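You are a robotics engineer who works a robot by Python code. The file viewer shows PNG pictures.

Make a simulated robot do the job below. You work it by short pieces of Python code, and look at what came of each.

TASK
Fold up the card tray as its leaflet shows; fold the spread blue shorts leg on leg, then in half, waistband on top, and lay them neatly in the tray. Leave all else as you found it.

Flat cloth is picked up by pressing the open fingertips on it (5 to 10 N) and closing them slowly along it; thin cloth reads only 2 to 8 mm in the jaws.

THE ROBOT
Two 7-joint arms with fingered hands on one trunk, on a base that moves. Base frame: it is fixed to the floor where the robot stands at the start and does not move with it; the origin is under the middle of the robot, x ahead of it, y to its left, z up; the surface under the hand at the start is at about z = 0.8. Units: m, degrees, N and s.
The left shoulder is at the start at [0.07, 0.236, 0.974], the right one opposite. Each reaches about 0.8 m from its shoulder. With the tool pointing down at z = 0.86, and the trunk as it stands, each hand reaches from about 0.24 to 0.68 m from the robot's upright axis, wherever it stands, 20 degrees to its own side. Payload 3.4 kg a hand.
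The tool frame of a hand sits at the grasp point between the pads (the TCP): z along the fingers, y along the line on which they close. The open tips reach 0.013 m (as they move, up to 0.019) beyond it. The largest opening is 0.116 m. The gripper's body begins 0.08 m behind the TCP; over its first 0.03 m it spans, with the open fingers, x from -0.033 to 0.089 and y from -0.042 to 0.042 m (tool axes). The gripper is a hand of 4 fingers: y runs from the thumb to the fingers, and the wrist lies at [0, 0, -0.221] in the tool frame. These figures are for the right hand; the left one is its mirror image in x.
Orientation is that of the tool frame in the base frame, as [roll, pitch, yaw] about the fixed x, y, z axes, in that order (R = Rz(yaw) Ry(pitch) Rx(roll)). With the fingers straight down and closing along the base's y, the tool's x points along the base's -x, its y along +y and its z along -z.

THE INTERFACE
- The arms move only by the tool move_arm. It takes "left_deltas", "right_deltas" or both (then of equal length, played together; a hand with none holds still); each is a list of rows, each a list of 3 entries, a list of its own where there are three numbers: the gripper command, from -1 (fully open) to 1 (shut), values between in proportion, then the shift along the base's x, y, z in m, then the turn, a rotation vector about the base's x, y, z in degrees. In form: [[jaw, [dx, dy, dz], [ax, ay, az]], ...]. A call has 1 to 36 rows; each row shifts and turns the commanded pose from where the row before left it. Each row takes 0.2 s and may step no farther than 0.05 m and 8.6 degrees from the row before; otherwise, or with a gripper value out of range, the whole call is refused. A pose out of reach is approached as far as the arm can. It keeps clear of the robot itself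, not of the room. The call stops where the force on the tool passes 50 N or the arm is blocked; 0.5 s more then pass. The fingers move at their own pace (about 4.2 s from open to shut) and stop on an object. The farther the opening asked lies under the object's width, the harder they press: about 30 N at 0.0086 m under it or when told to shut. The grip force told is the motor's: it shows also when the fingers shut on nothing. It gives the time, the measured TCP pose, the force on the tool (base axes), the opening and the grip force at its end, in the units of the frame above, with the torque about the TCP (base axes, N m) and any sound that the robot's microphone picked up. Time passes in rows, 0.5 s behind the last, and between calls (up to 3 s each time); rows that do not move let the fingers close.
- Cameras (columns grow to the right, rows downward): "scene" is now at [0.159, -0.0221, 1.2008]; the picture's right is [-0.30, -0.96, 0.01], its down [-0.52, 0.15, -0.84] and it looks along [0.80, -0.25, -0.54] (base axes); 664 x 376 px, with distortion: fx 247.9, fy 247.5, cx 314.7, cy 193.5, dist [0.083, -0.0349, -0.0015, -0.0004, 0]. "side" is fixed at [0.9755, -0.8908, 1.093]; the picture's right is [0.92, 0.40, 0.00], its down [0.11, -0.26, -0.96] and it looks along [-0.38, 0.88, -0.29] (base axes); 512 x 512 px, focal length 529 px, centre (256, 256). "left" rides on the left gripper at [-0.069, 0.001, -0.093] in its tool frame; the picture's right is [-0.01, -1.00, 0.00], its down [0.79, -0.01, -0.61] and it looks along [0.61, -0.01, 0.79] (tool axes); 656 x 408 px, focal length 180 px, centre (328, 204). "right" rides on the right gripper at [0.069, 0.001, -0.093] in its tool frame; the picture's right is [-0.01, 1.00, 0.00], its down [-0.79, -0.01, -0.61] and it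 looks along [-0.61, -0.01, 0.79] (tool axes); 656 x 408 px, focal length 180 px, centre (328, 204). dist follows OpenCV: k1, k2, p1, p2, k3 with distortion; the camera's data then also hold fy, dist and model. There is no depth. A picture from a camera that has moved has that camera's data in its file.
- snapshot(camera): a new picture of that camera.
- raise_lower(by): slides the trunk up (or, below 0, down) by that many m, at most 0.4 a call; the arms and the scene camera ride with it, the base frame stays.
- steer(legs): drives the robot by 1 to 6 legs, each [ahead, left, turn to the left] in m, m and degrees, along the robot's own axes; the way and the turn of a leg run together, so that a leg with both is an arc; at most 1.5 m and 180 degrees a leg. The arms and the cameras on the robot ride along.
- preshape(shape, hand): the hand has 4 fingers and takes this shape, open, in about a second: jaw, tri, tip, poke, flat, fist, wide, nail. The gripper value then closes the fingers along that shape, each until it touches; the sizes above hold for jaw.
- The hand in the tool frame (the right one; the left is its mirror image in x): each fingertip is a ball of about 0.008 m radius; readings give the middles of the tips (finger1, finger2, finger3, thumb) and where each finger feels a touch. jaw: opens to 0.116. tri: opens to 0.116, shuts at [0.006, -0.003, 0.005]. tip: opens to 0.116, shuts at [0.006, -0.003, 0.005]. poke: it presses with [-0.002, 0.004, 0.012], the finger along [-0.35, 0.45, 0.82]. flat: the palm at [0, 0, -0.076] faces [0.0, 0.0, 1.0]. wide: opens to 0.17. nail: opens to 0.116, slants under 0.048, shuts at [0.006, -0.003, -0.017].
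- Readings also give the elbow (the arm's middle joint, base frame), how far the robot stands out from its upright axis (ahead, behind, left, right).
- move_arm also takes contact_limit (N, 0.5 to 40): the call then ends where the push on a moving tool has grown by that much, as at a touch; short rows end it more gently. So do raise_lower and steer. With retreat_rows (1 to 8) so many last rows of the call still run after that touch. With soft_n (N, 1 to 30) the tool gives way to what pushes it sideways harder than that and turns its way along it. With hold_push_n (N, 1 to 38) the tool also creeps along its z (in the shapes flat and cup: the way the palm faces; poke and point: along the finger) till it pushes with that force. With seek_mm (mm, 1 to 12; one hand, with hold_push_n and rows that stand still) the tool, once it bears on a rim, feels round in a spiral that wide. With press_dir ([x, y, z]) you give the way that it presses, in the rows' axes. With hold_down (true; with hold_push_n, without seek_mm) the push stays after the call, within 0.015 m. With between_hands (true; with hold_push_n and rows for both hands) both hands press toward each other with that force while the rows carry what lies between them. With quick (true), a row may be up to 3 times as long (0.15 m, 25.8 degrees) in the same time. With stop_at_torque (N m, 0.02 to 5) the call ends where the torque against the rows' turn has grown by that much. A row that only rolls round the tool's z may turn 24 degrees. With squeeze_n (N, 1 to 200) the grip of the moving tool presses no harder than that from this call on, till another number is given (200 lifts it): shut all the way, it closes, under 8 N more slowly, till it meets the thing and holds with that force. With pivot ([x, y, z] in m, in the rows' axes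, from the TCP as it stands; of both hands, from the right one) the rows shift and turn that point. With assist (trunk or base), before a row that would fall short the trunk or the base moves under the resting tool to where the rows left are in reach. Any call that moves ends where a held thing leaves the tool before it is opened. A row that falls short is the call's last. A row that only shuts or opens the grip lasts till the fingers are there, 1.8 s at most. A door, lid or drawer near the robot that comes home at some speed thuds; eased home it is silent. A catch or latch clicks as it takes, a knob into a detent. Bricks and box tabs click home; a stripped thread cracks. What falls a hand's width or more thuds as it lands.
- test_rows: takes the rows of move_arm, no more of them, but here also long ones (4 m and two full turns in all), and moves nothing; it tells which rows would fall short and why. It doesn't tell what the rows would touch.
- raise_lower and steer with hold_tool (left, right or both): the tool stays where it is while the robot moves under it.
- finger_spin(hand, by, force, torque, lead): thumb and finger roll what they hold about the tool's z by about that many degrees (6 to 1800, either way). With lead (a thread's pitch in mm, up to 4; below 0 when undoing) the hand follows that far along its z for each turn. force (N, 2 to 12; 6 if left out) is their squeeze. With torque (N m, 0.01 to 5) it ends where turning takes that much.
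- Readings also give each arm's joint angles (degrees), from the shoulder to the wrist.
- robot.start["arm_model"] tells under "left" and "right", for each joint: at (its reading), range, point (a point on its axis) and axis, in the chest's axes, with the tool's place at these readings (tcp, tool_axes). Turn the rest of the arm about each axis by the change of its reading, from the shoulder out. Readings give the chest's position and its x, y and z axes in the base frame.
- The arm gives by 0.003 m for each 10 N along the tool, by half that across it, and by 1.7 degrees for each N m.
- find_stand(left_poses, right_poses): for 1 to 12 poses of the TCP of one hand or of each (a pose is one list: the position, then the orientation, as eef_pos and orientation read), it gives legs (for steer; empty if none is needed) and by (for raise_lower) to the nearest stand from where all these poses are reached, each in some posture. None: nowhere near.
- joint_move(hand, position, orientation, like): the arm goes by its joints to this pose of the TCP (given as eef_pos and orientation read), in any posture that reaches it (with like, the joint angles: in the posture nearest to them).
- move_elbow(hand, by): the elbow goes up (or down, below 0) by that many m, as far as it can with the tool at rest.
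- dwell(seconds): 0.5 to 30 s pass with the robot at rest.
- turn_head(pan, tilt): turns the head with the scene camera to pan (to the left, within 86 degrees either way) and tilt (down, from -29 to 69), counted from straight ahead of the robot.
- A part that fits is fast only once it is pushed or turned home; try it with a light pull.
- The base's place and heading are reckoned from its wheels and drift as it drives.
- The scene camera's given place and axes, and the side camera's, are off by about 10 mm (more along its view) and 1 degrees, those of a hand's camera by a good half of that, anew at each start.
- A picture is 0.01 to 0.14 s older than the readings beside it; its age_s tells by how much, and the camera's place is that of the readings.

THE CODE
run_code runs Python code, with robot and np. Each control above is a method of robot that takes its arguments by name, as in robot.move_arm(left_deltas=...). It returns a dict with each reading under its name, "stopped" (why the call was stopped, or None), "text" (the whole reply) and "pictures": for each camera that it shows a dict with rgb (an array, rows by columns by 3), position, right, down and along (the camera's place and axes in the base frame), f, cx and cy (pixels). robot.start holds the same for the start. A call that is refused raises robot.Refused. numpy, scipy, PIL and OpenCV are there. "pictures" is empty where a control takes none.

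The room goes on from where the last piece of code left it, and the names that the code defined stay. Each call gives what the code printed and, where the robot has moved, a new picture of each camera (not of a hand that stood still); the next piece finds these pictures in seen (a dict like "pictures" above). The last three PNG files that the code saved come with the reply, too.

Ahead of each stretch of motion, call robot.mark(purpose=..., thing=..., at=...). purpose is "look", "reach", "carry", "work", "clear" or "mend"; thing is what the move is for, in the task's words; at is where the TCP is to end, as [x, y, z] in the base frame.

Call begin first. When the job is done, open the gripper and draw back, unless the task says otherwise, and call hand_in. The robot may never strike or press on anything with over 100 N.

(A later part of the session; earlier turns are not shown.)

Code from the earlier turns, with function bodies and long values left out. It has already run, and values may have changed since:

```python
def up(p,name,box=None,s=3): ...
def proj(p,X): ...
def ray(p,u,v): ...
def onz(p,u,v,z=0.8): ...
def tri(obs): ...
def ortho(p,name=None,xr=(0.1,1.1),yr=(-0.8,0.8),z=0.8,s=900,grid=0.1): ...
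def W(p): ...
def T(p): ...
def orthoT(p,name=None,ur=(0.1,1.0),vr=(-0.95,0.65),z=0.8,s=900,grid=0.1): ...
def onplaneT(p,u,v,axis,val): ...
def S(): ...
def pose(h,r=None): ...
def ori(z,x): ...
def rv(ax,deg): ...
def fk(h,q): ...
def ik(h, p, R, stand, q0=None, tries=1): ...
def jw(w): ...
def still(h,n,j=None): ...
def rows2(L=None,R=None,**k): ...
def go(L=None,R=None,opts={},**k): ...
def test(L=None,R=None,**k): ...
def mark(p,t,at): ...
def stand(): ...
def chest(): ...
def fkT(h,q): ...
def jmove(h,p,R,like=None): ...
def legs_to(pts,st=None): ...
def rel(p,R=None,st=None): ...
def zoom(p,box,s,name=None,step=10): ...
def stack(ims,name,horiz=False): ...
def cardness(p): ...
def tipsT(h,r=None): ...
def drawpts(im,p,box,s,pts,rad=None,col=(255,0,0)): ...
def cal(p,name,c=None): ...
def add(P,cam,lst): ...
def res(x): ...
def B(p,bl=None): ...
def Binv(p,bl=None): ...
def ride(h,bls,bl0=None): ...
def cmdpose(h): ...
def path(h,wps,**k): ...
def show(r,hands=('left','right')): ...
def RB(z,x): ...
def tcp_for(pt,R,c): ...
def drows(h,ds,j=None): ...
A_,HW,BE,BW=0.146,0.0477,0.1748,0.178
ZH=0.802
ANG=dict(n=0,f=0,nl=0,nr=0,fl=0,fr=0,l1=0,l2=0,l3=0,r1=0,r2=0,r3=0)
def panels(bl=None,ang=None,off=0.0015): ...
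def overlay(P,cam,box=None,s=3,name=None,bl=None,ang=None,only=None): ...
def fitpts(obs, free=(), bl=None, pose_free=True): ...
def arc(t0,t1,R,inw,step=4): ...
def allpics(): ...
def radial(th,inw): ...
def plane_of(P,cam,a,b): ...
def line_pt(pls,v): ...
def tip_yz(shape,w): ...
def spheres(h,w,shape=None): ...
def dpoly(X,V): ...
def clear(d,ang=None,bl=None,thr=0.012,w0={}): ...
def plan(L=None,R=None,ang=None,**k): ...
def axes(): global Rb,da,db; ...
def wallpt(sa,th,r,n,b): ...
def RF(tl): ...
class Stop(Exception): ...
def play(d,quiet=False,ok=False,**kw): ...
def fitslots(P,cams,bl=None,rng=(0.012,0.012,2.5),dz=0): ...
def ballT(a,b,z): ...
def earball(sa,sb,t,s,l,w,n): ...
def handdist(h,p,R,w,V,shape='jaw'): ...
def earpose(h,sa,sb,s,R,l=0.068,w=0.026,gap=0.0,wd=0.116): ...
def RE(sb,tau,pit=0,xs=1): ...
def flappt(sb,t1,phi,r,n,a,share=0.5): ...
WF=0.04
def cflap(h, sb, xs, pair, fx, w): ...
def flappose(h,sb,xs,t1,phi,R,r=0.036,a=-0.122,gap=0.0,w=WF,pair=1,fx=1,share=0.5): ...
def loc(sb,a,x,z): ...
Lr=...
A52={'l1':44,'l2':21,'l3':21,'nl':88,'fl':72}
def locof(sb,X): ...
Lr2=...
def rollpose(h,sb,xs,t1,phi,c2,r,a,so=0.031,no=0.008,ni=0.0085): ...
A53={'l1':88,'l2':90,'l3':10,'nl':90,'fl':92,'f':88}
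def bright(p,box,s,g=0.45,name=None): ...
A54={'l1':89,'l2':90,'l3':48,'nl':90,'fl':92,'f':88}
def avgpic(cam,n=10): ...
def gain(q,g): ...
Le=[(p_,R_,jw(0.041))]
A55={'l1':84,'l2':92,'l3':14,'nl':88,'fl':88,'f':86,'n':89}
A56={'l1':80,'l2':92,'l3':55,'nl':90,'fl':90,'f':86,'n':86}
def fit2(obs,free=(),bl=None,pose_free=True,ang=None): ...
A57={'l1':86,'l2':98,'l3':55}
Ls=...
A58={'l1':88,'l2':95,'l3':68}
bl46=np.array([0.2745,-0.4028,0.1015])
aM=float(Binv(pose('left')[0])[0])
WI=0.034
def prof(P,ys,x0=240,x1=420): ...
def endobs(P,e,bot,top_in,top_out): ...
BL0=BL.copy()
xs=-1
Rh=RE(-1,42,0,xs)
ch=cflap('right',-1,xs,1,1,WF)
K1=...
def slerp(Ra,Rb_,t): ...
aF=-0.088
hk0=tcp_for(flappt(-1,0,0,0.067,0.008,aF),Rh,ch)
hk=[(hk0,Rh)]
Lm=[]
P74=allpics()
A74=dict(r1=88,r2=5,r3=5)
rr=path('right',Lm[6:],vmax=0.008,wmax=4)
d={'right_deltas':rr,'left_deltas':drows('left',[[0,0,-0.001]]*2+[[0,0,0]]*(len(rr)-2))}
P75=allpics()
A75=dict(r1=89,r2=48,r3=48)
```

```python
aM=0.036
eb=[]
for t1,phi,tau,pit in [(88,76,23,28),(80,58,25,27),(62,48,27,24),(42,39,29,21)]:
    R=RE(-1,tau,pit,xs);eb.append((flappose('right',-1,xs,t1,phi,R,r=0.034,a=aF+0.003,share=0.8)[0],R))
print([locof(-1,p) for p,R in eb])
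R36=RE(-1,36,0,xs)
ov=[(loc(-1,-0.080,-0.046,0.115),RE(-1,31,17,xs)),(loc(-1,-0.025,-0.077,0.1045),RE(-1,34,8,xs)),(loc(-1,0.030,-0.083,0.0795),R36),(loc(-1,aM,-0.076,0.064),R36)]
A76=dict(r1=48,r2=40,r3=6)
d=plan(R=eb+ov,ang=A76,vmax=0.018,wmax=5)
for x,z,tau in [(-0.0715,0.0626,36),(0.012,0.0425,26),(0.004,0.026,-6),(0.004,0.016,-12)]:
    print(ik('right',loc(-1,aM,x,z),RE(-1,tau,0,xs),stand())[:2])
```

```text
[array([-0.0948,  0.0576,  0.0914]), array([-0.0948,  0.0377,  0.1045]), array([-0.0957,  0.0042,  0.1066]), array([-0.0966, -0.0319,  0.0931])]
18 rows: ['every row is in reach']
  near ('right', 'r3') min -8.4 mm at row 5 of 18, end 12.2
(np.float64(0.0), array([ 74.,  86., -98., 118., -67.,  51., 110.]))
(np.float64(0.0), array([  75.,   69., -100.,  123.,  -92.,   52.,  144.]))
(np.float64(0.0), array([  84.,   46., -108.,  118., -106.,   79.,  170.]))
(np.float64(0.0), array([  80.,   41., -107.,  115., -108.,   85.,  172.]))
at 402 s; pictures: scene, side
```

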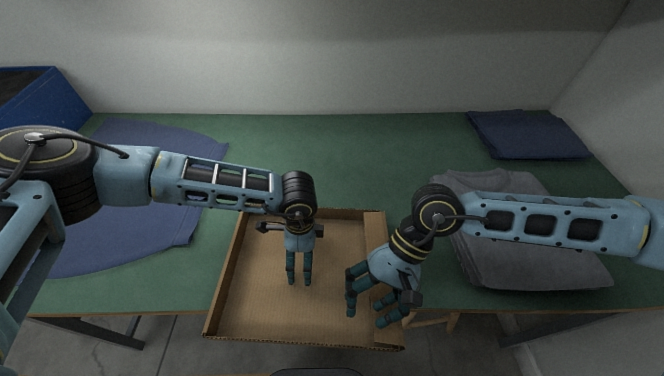

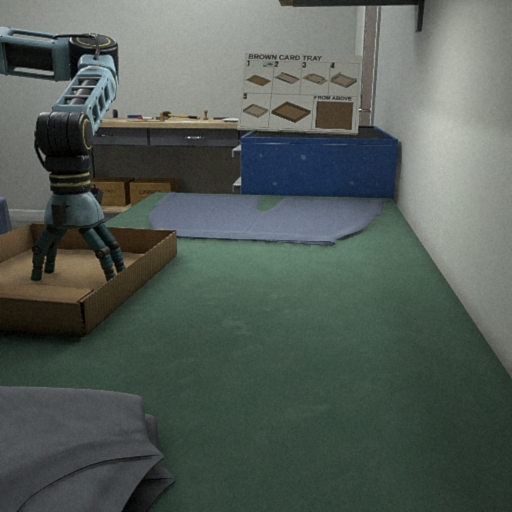

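```python
aM=0.046
ov=[(loc(-1,-0.080,-0.046,0.115),RE(-1,31,17,xs)),(loc(-1,-0.020,-0.077,0.1045),RE(-1,34,8,xs)),(loc(-1,0.038,-0.083,0.0795),R36),(loc(-1,aM,-0.076,0.064),R36)]
fin=[(loc(-1,aM,x,z),RE(-1,tau,0,xs)) for x,z,tau in [(0.012,0.0425,26),(0.004,0.026,-6),(0.004,0.016,-12)]]
for p,R in fin: print(ik('right',p,R,stand())[:2])
dd=rows2(R=eb+ov+fin,vmax=0.03,wmax=8);print(len(dd['right_deltas']),robot.test_rows(**dd)['text'])
Q=panels(None,A76,0)
W_=[eb[-1]]+ov
for (p0,Ra),(p1,Rb1) in zip(W_[:-1],W_[1:]):
    print([round(handdist('right',p0+(p1-p0)*t,slerp(Ra,Rb1,t),WF,Q['r3'])*1000) for t in np.linspace(0,1,6)])
```

```text
(np.float64(0.0), array([ 75.,  67., -99., 120., -91.,  52., 143.]))
(np.float64(0.0), array([  84.,   45., -108.,  116., -105.,   79.,  168.]))
(np.float64(0.0), array([  84.,   39., -111.,  113., -105.,   82.,  171.]))
19 every row is in reach
right fingertips at the last pose, as now bent (base frame): [[0.409, -0.419, 0.807], [0.446, -0.411, 0.807], [0.459, -0.466, 0.819], [0.422, -0.473, 0.819]]
[14, 15, 15, 17, 20, 24]
[24, 21, 20, 21, 22, 25]
[25, 23, 21, 20, 20, 20]
[20, 19, 17, 15, 14, 12]
at 402 s; pictures: scene, side
```

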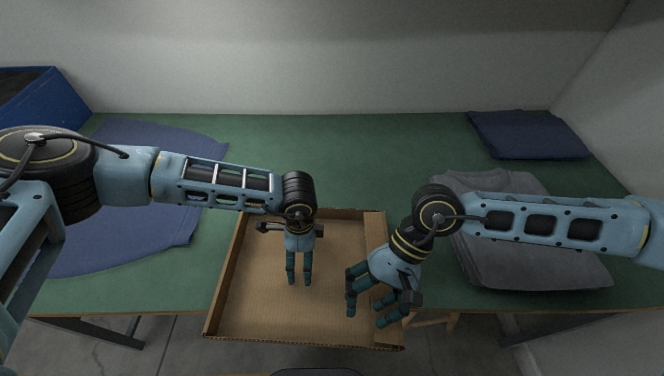

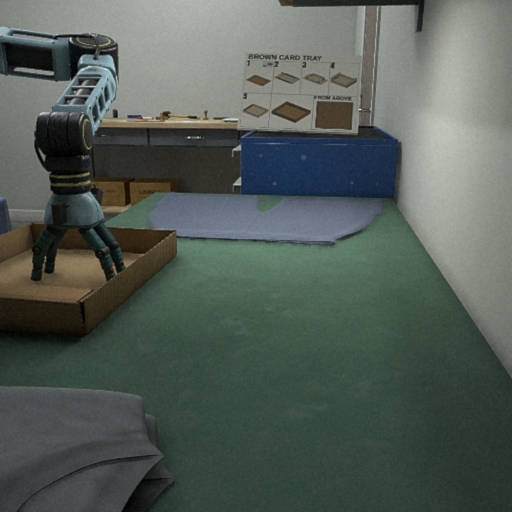

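```python
aM=0.042
ov=[(loc(-1,-0.080,-0.046,0.113),RE(-1,31,17,xs)),(loc(-1,-0.020,-0.075,0.1025),RE(-1,34,8,xs)),(loc(-1,0.035,-0.081,0.0795),R36),(loc(-1,aM,-0.074,0.064),R36)]
mark('work','card tray',ov[-1][0])
r=go(R=eb+ov,vmax=0.018,wmax=5)
P76=allpics()
overlay(P76,'right',None,2,'b.png',ang=A76);overlay(P76,'side',(0,240,140,360),7,'a.png',ang=A76)
```

```text
t 406.7 stopped: None
  right p [ 0.2769 -0.6257  0.8655] B [ 0.0415 -0.2531] z [ 0.04  0.59 -0.81] x [-1.    0.06  0.  ] F [ 0.5  0.2 -1.4] w 0.0398 g 0.0 q [70, 84, -95, 116, -66, 51, 110] el [ 0.02 -0.89  1.15]
   left_touch : [[-0.0191, 0.0656, 0.0089], [0.0188, 0.0657, 0.0102], [0.0189, -0.0656, 0.0102], [-0.0185, -0.0667, 0.0116]]
at 407 s; pictures: scene, right, side, b.png, a.png
```

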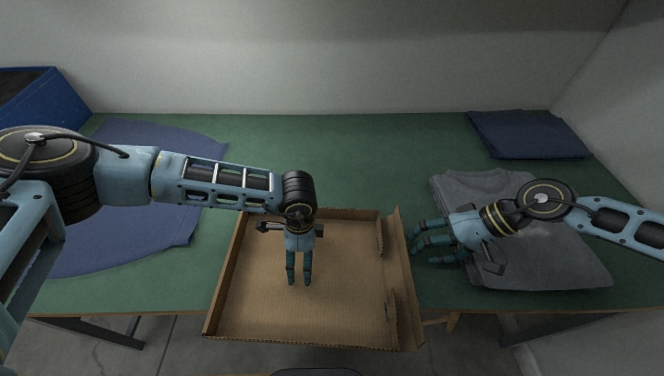

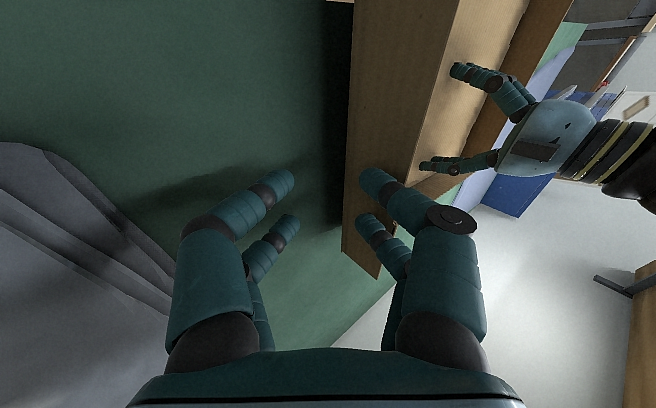

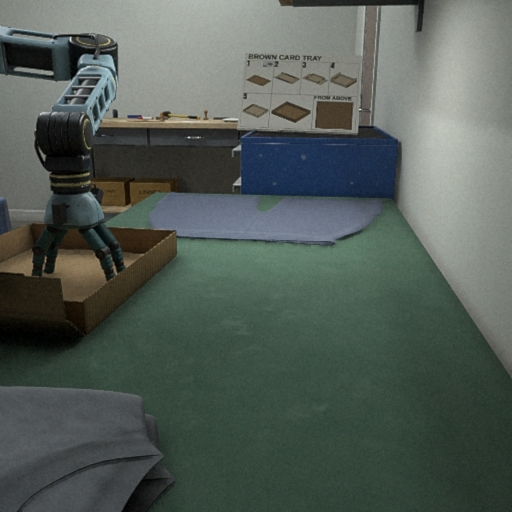

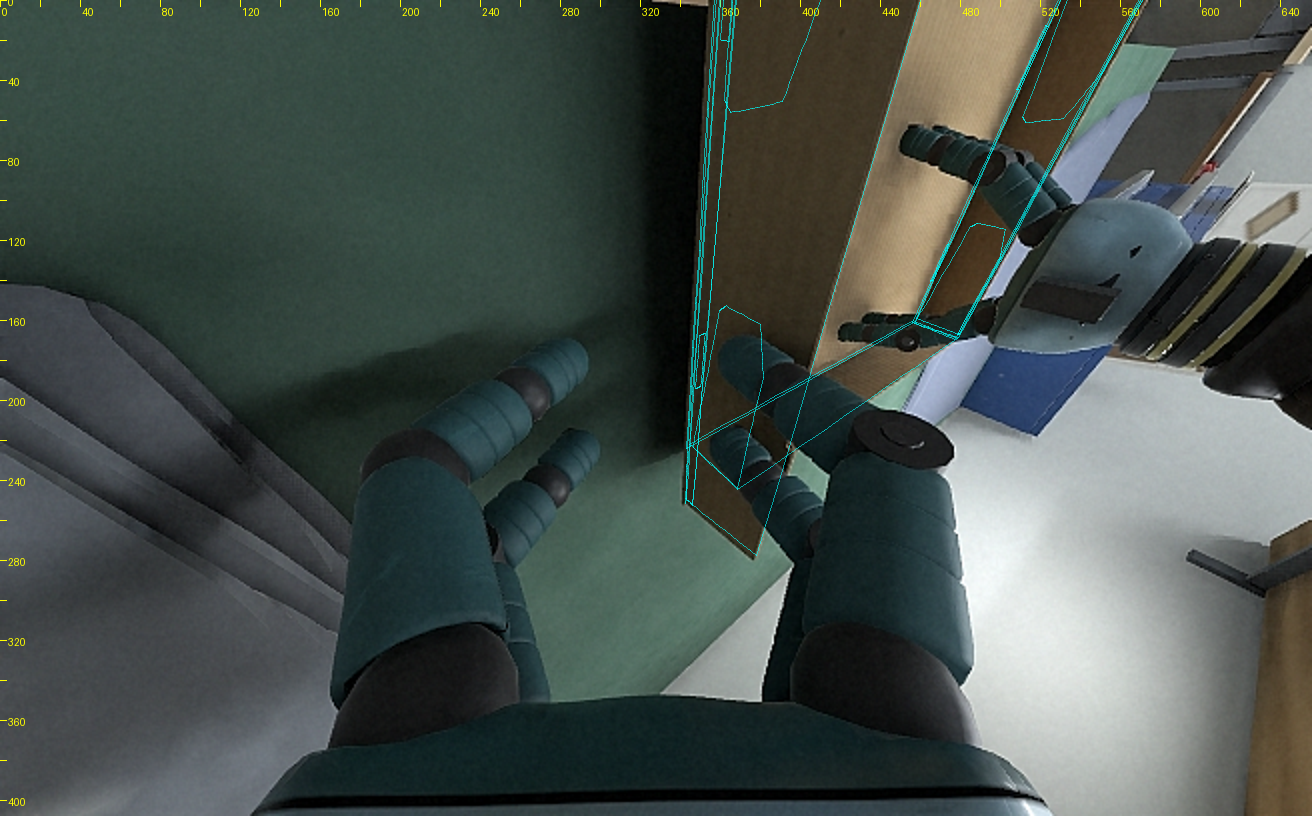

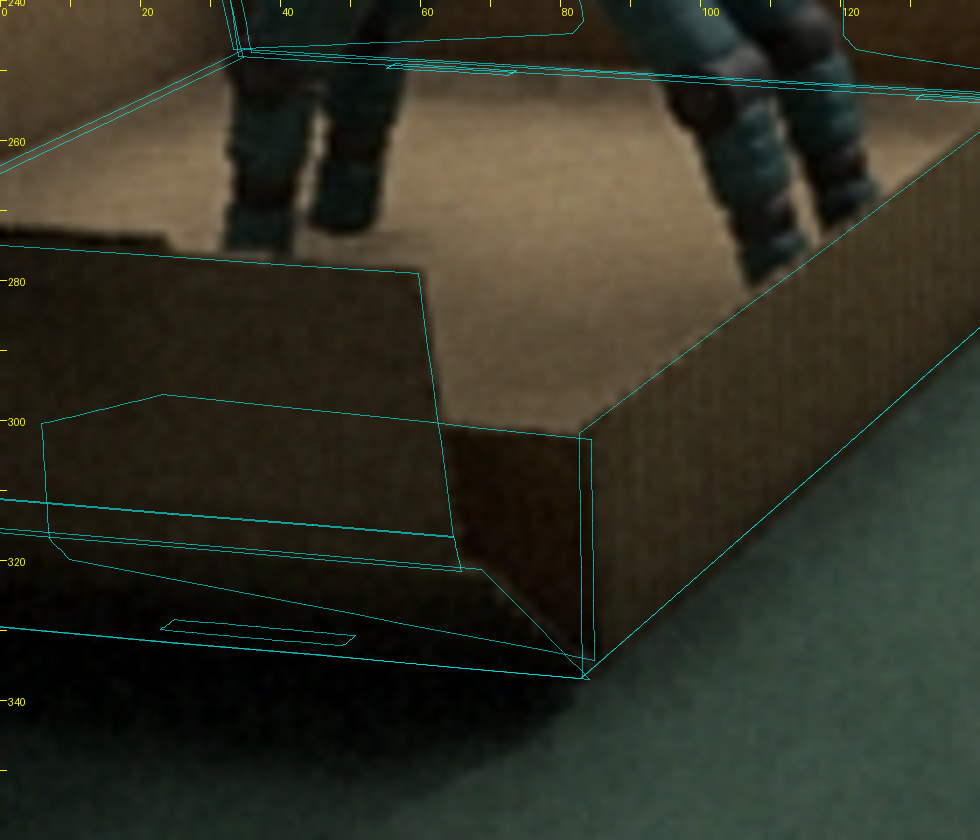

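```python
WI=0.037
def inpose(t1,phi,tau,r,c2=None,ni=0.0088,w=WI,a=None):
    c2=min(phi*0.87,92) if c2 is None else c2
    R=RE(-1,tau,0,xs);c=cflap('right',-1,xs,-1,1,w)*[0,1,1]
    return tcp_for(flappt(-1,t1,phi,r,ni,aM if a is None else a,c2/phi),R,c),R
K2=[(50,46,36,0.030),(64,52,36,0.030),(77,59,36,0.030),(84,70,36,0.030),(85,86,33,0.030),(84,104,26,0.029)]
La=[]
for t1,phi,tau,r_ in K2:
    p,R=inpose(t1,phi,tau,r_);La.append((p,R,jw(WI)))
    c2=min(phi*0.87,92);Q=panels(None,{'r1':t1,'r2':c2,'r3':phi-c2},0)
    print(t1,phi,locof(-1,p),{k:round(handdist('right',p,R,WI,Q[k])*1000,1) for k in('r1','r2','r3')},locof(-1,p+R@cflap('right',-1,xs,1,1,WI)),locof(-1,p+R@cflap('right',-1,xs,-1,1,WI)))
for t1,phi,tau,r_ in [(84,118,17,0.029),(84,132,7,0.029),(85,142,0,0.029),(86,150,-4,0.029)]:
    p,R=inpose(t1,phi,tau,r_)
    c2=min(phi*0.87,92);Q=panels(None,{'r1':t1,'r2':c2,'r3':phi-c2},0)
    print(t1,phi,locof(-1,p),{k:round(handdist('right',p,R,WI,Q[k])*1000,1) for k in('r1','r2','r3','base')},locof(-1,p+R@cflap('right',-1,xs,1,1,WI)),locof(-1,p+R@cflap('right',-1,xs,-1,1,WI)))
```

```text
50 46 [ 0.042  -0.06    0.0625] {'r1': np.float64(28.7), 'r2': np.float64(22.3), 'r3': np.float64(-0.2)} [ 0.061  -0.0783  0.0436] [ 0.061  -0.0365  0.074 ]
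64 52 [ 0.042  -0.0372  0.0685] {'r1': np.float64(26.1), 'r2': np.float64(22.3), 'r3': np.float64(-0.2)} [ 0.061  -0.0555  0.0497] [ 0.061  -0.0137  0.0801]
77 59 [ 0.042  -0.0149  0.0675] {'r1': np.float64(13.4), 'r2': np.float64(13.4), 'r3': np.float64(-0.2)} [ 0.061  -0.0332  0.0486] [0.061  0.0087 0.079 ]
84 70 [ 0.042  -0.0002  0.061 ] {'r1': np.float64(4.9), 'r2': np.float64(5.6), 'r3': np.float64(-0.2)} [ 0.061  -0.0185  0.0421] [0.061  0.0234 0.0725]
85 86 [0.042  0.006  0.0531] {'r1': np.float64(1.1), 'r2': np.float64(6.5), 'r3': np.float64(-0.2)} [ 0.061  -0.0132  0.0353] [0.061  0.0302 0.0634]
84 104 [0.042  0.0062 0.0457] {'r1': np.float64(2.9), 'r2': np.float64(11.1), 'r3': np.float64(-0.2)} [ 0.061  -0.0151  0.0304] [0.061  0.0314 0.053 ]
84 118 [0.042  0.0056 0.0422] {'r1': np.float64(5.6), 'r2': np.float64(12.6), 'r3': np.float64(-0.2), 'base': np.float64(26.2)} [ 0.061  -0.0178  0.0304] [0.061  0.0317 0.0455]
84 132 [0.042  0.0039 0.0396] {'r1': np.float64(8.8), 'r2': np.float64(13.6), 'r3': np.float64(-0.2), 'base': np.float64(29.3)} [ 0.061  -0.0213  0.032 ] [0.061  0.0301 0.0383]
85 142 [0.042  0.0027 0.0374] {'r1': np.float64(11.3), 'r2': np.float64(15.1), 'r3': np.float64(-0.2), 'base': np.float64(23.9)} [ 0.061  -0.0232  0.0329] [0.061  0.0285 0.0329]
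86 150 [0.042  0.0012 0.0353] {'r1': np.float64(13.6), 'r2': np.float64(17.1), 'r3': np.float64(-0.2), 'base': np.float64(20.0)} [ 0.061  -0.025   0.0326] [0.061  0.0267 0.029 ]
at 407 s; pictures: none, as the robot has not moved
```

```python
mark('work','card tray',La[-1][0])
r=go(R=La,vmax=0.008,wmax=4)
P77=allpics();A77=dict(r1=84,r2=90,r3=14)
overlay(P77,'right',None,2,'b.png',ang=A77);overlay(P77,'side',(0,240,140,360),7,'a.png',ang=A77)
ql=avgpic('left',8);zoom(gain(ql,1.6),(230,270,430,370),6,'c.png')
print(T(r['left_wrist_force']),locof(-1,pose('right')[0]))
```

```text
t 410.4 stopped: None
  right p [ 0.2831 -0.5444  0.8488] B [ 0.0423 -0.1715] z [ 0.03  0.44 -0.9 ] x [-1.    0.07 -0.  ] F [ 0.2 -0.7  3.9] w 0.0374 g 0.0 q [79, 68, -103, 121, -90, 50, 142] el [ 0.09 -0.87  1.14]
   left_touch : [[-0.0195, 0.0657, 0.0102], [0.0185, 0.0662, 0.0102], [0.02, -0.0658, 0.0103], [-0.0184, -0.0662, 0.0108]]
   right_touch : [[0.019, 0.0255, 0.0113], [-0.0184, 0.0257, 0.0126], None, None]
[-0.1937  1.4186 21.5   ] [0.0423 0.0065 0.0468]
at 410 s; pictures: scene, right, side, b.png, a.png, c.png
```

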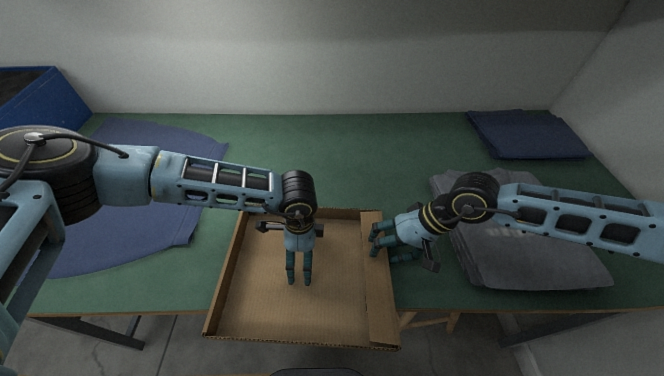

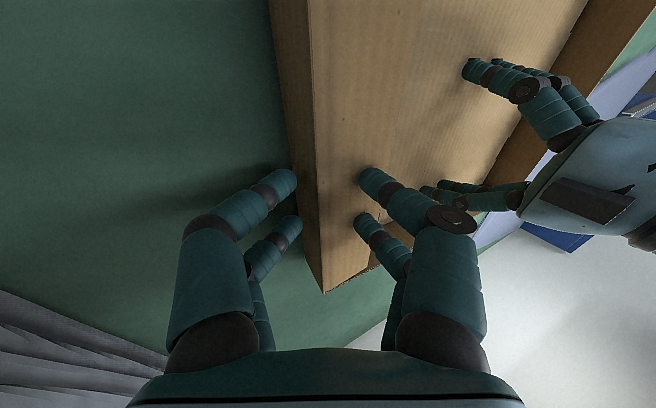

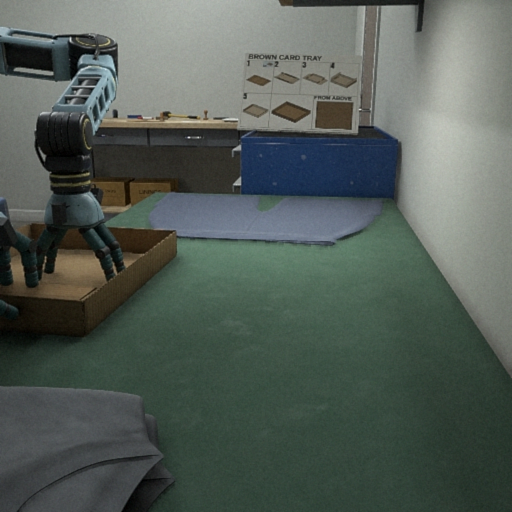

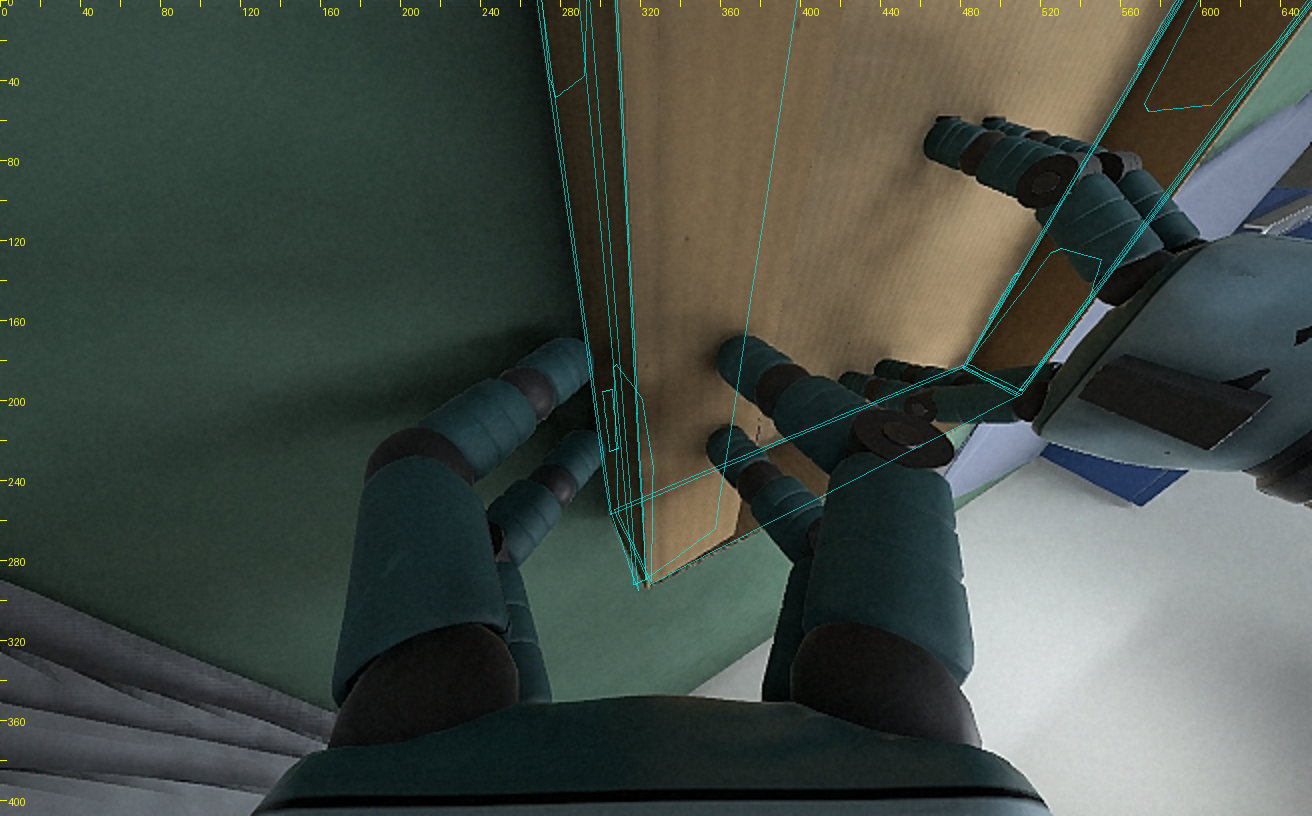

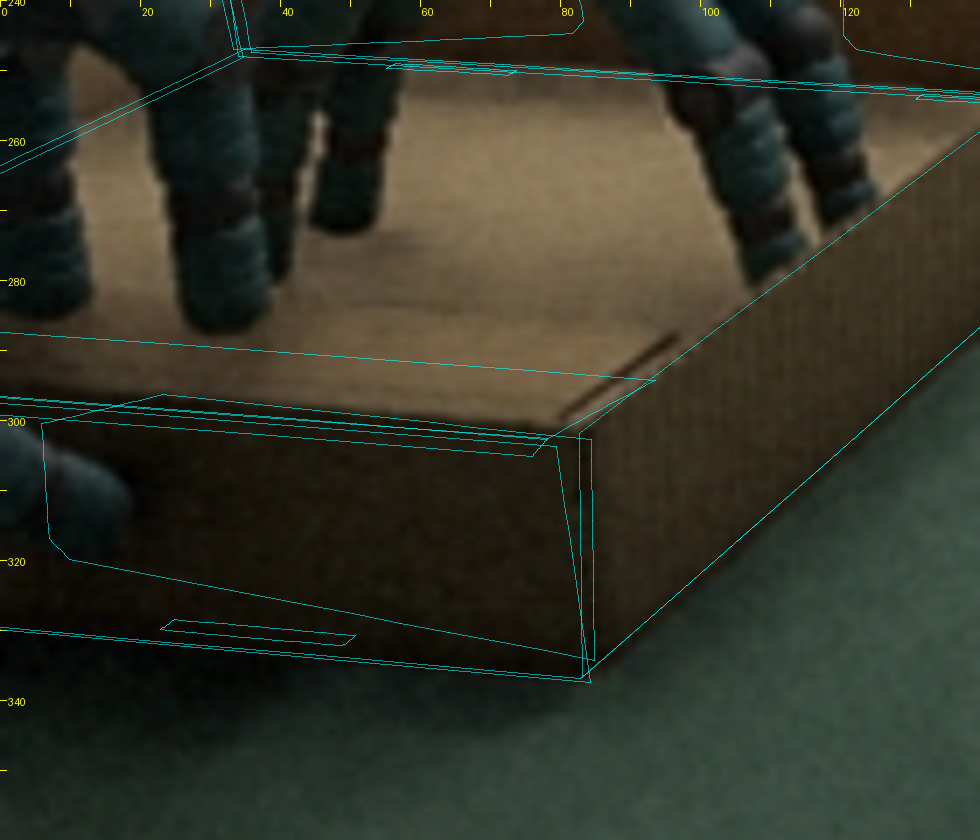

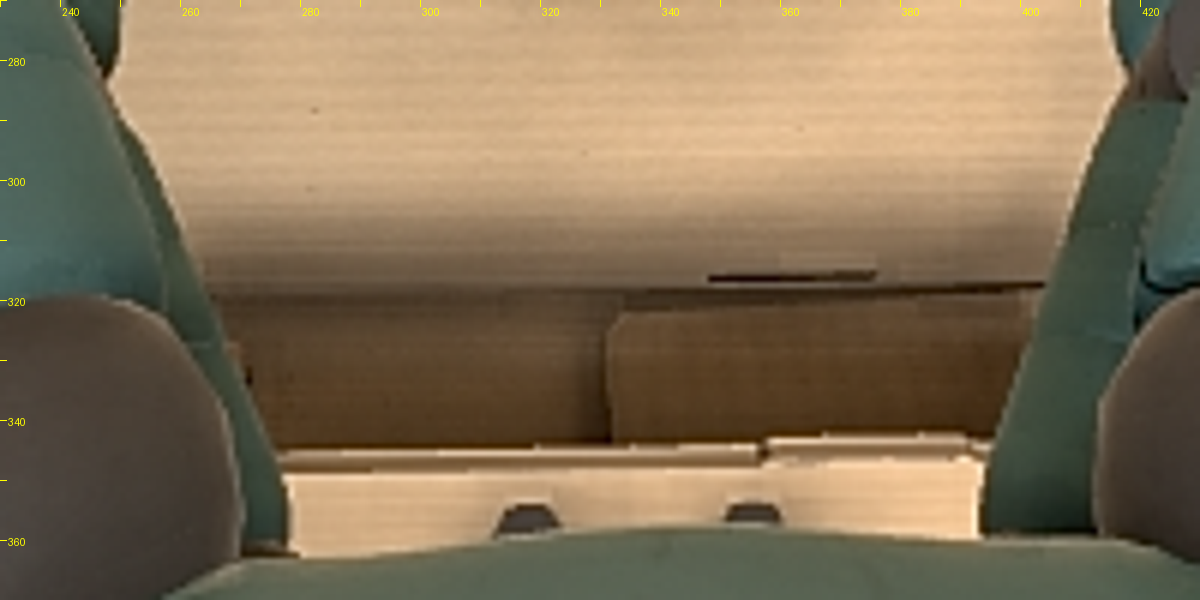

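```python
obs=[(P77,'right','r3',2,367,268,-1),(P77,'right','r1',2,323,293,-1),(P77,'side','r3',2,96.5,287.3,-1),(P77,'side','r2',1,79,299.7,-1)]
b_,g=fit2(obs,('r1','r2','r3'),pose_free=False,ang=dict(r1=89,r2=80,r3=10))
A77={k:g[k] for k in('r1','r2','r3')}
overlay(P77,'right',(250,0,450,310),4,'b.png',ang=A77);overlay(P77,'side',(0,240,140,360),7,'a.png',ang=A77)
P77['left']['rgb']=gain(ql,1.6)['rgb'];overlay(P77,'left',(230,270,430,370),6,'c.png',ang=A77,only=['fr','nr','r3','slot1-1','base'])
print([locof(-1,x) for x in tipsT('right')] if 0 else [locof(-1,x) for x in T(np.array(S()['right_fingertips']))] )
print(S()['right_fingertips'])
```

```text
fit [ 0.2525 -0.3704 -3.8777] {'r1': 92.5, 'r2': 80.6, 'r3': 9.5} res [ 0.6 -1.  -0.2  0.4 -0.6 -0.4 -0.5  1. ]
[array([-0.2526,  0.5538, -0.797 ]), array([-0.2899,  0.5609, -0.7964]), array([-0.3013,  0.5097, -0.7977]), array([-0.2643,  0.5008, -0.7981])]
[[0.0185, 0.0283, 0.005], [-0.0195, 0.0267, 0.0056], [-0.019, -0.0257, 0.0043], [0.0191, -0.026, 0.0039]]
at 410 s; pictures: b.png, a.png, c.png
```

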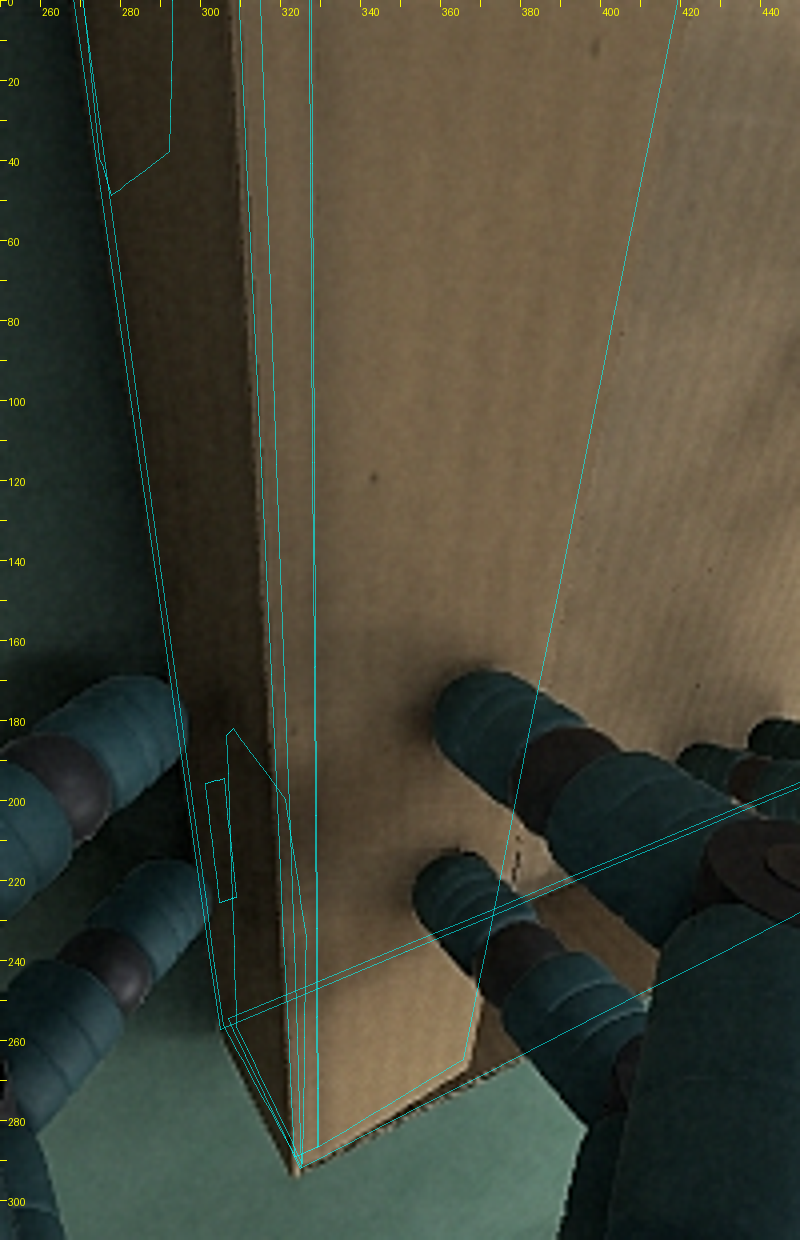

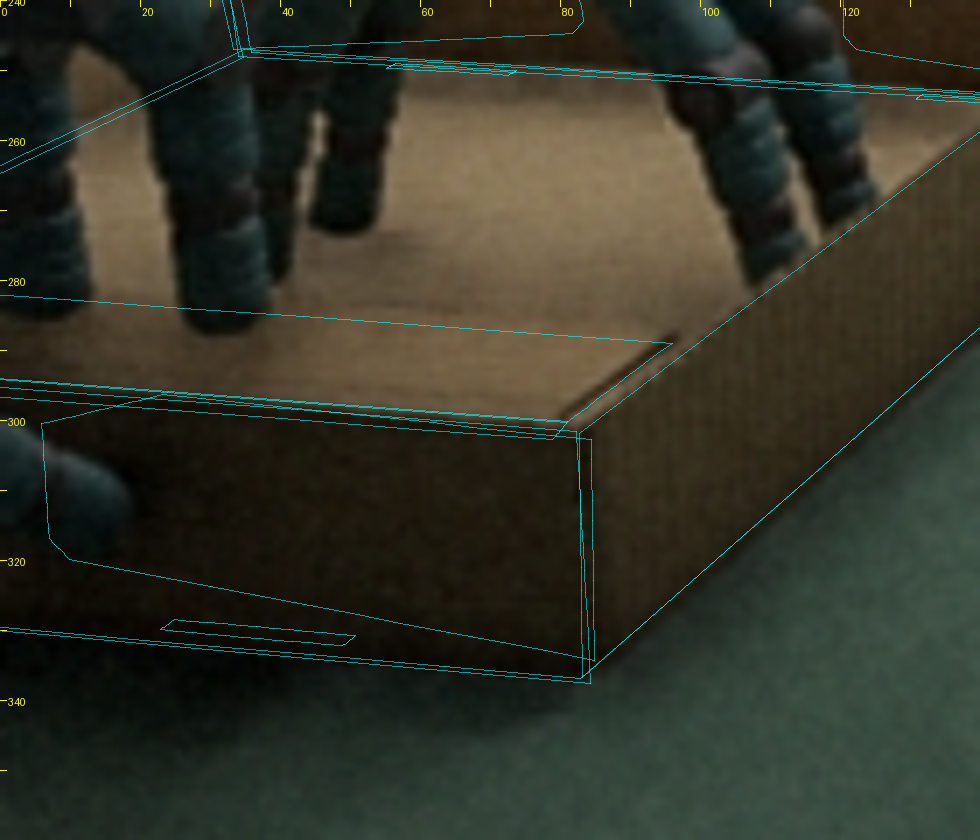

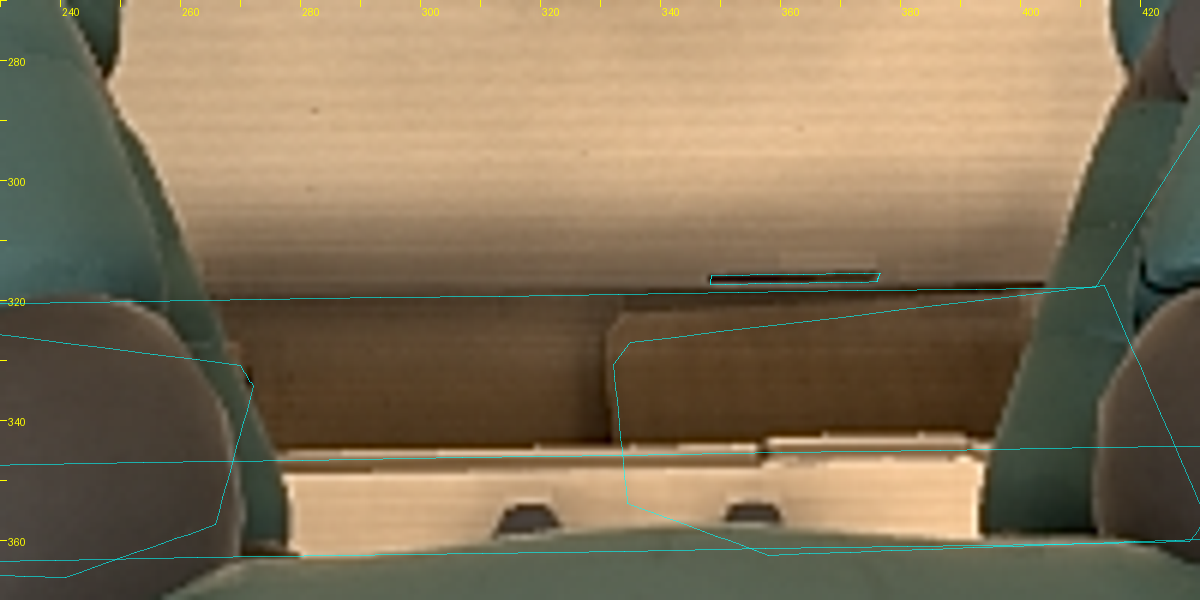

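```python
Lb=[]
for t1,phi,tau,r_ in [(86,101,24,0.0235),(84.5,113,18,0.0237),(84.5,126,11,0.0245),(85,138,4,0.026)]:
    p,R=inpose(t1,phi,tau,r_,ni=0.008);Lb.append((p,R,jw(WI)));print(locof(-1,p))
mark('work','card tray',Lb[-1][0])
r=go(R=Lb,vmax=0.004,wmax=3)
P78=allpics();A78=dict(r1=85,r2=92,r3=46);ANG['f']=88;ANG['n']=88
overlay(P78,'right',(230,0,450,330),3.5,'b.png',ang=A78);overlay(P78,'side',(0,240,140,360),7,'a.png',ang=A78)
ql=avgpic('left',8);P78['left']['rgb']=gain(ql,1.6)['rgb'];overlay(P78,'left',(230,270,430,370),6,'c.png',ang=A78,only=['fr','nr','r3','slot1-1','base'])
print(T(r['left_wrist_force']),locof(-1,pose('right')[0]))
```

```text
[0.042  0.002  0.0472]
[0.042  0.0009 0.045 ]
[0.042  0.0008 0.0421]
[0.042  0.0007 0.039 ]
t 413.0 stopped: None
  right p [ 0.2831 -0.5475  0.8449] B [ 0.0425 -0.1746] z [ 0.01  0.08 -1.  ] x [-1.    0.07 -0.  ] F [ 1.   4.5 10.9] w 0.0371 g 0.1 q [85, 54, -106, 120, -102, 70, 162] el [ 0.15 -0.83  1.15]
   left_touch : [[-0.0188, 0.0661, 0.0118], [0.0192, 0.0657, 0.011], [0.0184, -0.0665, 0.0108], [-0.0189, -0.0658, 0.0111]]
   right_touch : [[0.0189, 0.0234, 0.0098], [-0.0196, 0.0248, 0.0098], None, None]
[-0.1596 -1.206  21.8   ] [0.0425 0.0034 0.0429]
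at 413 s; pictures: scene, right, side, b.png, a.png, c.png
```

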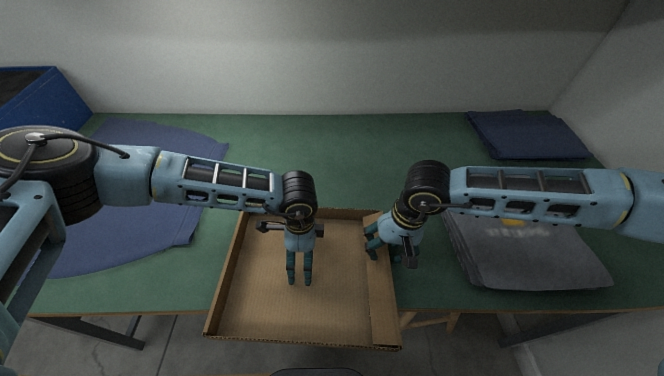

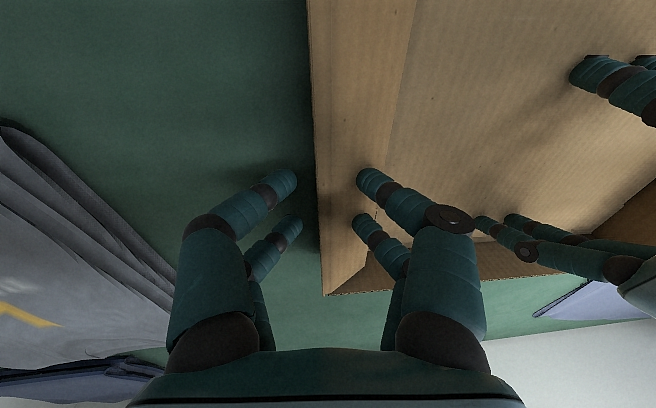

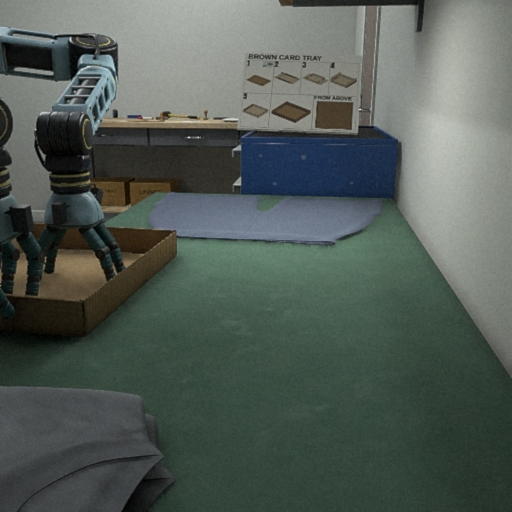

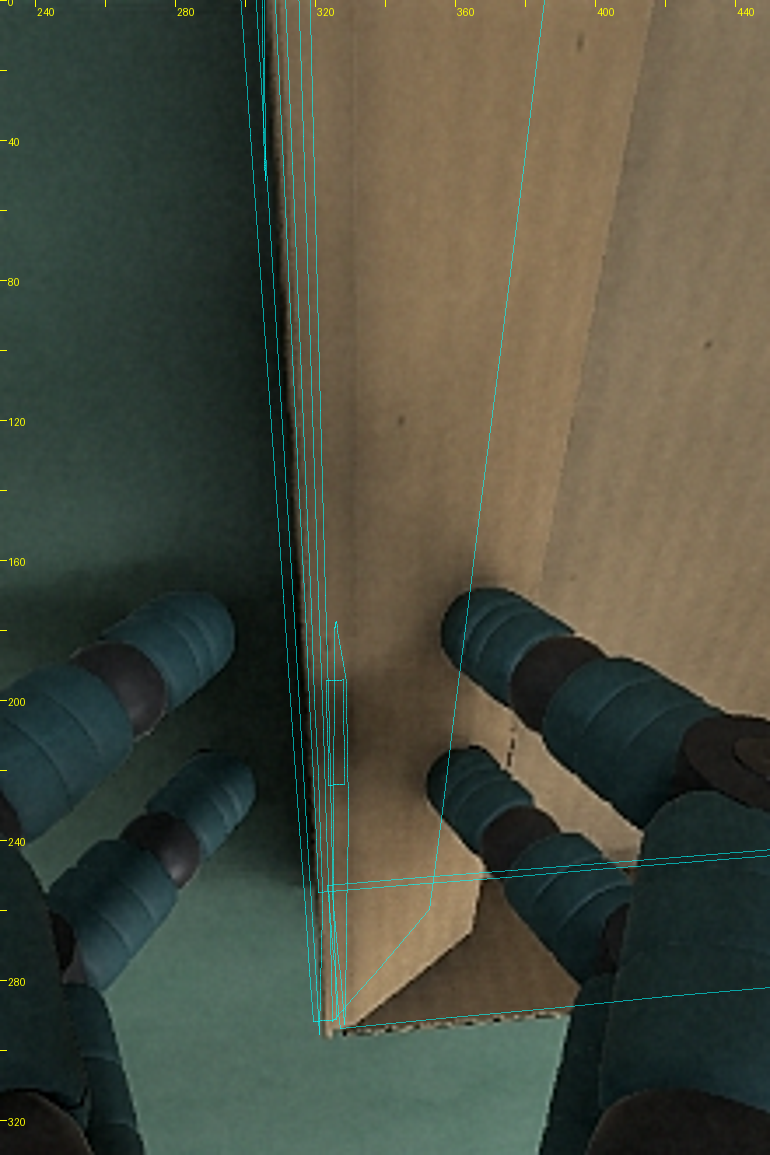

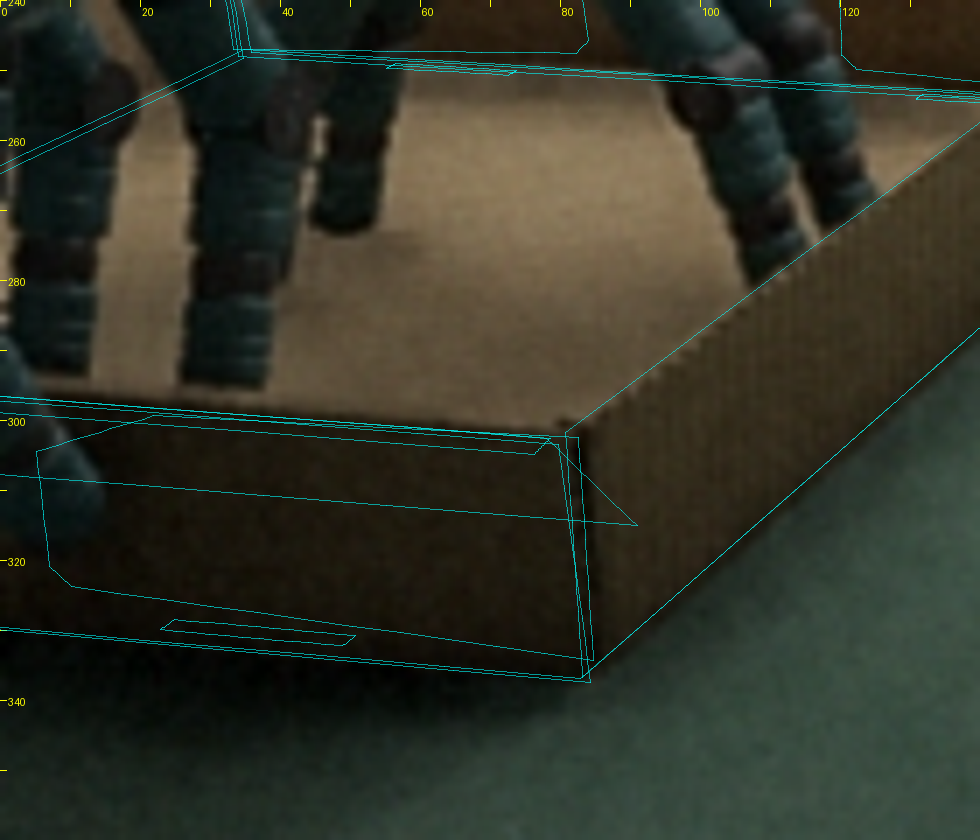

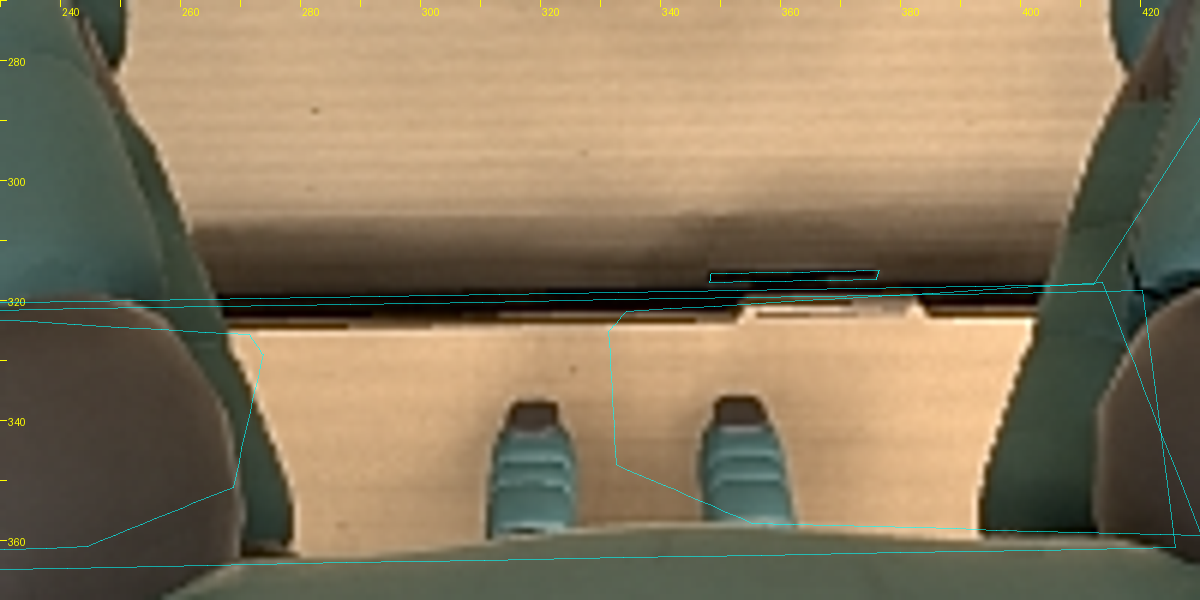

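```python
obs=[(P78,'right','r3',2,365,266,-1),(P78,'right','r1',2,323,295.5,-1),(P78,'right','r3',(2,3,None),416.5,0,-1),(P78,'right','r1',(2,3,None),308.5,0,-1),(P78,'right','r2',(2,3,None),331,0,-1),(P78,'left','r3',(2,3,None),310,324.5,-1)]
b_,g=fit2(obs,('r1','r2','r3'),pose_free=False,ang=dict(r1=89,r2=90,r3=30))
A78={k:g[k] for k in('r1','r2','r3')}
ql=avgpic('left',16);qs=avgpic('scene',16);qr=avgpic('right',10);qd=avgpic('side',10)
zoom(gain(ql,5),(255,295,415,340),8,'a.png')
stack([zoom(gain(qs,2.2),(345,200,415,260),10),zoom(gain(qs,2.2),(355,310,425,370),10)],'b.png',True)
stack([zoom(gain(qr,2),(310,240,400,305),9),zoom(gain(qd,3),(55,285,110,345),9)],'c.png',True)
print(S()['right_wrist_torque'] if 'right_wrist_torque' in S() else [k for k in S()])
```

```text
fit [ 0.2525 -0.3704 -3.8777] {'r1': 90.2, 'r2': 88.0, 'r3': 35.0} res [-0.6 -0.1 -0.4 -0.1 -0.3  0.7 -1.   0.3]
[0.32, 0.06, 0.0]
at 413 s; pictures: a.png, b.png, c.png
```

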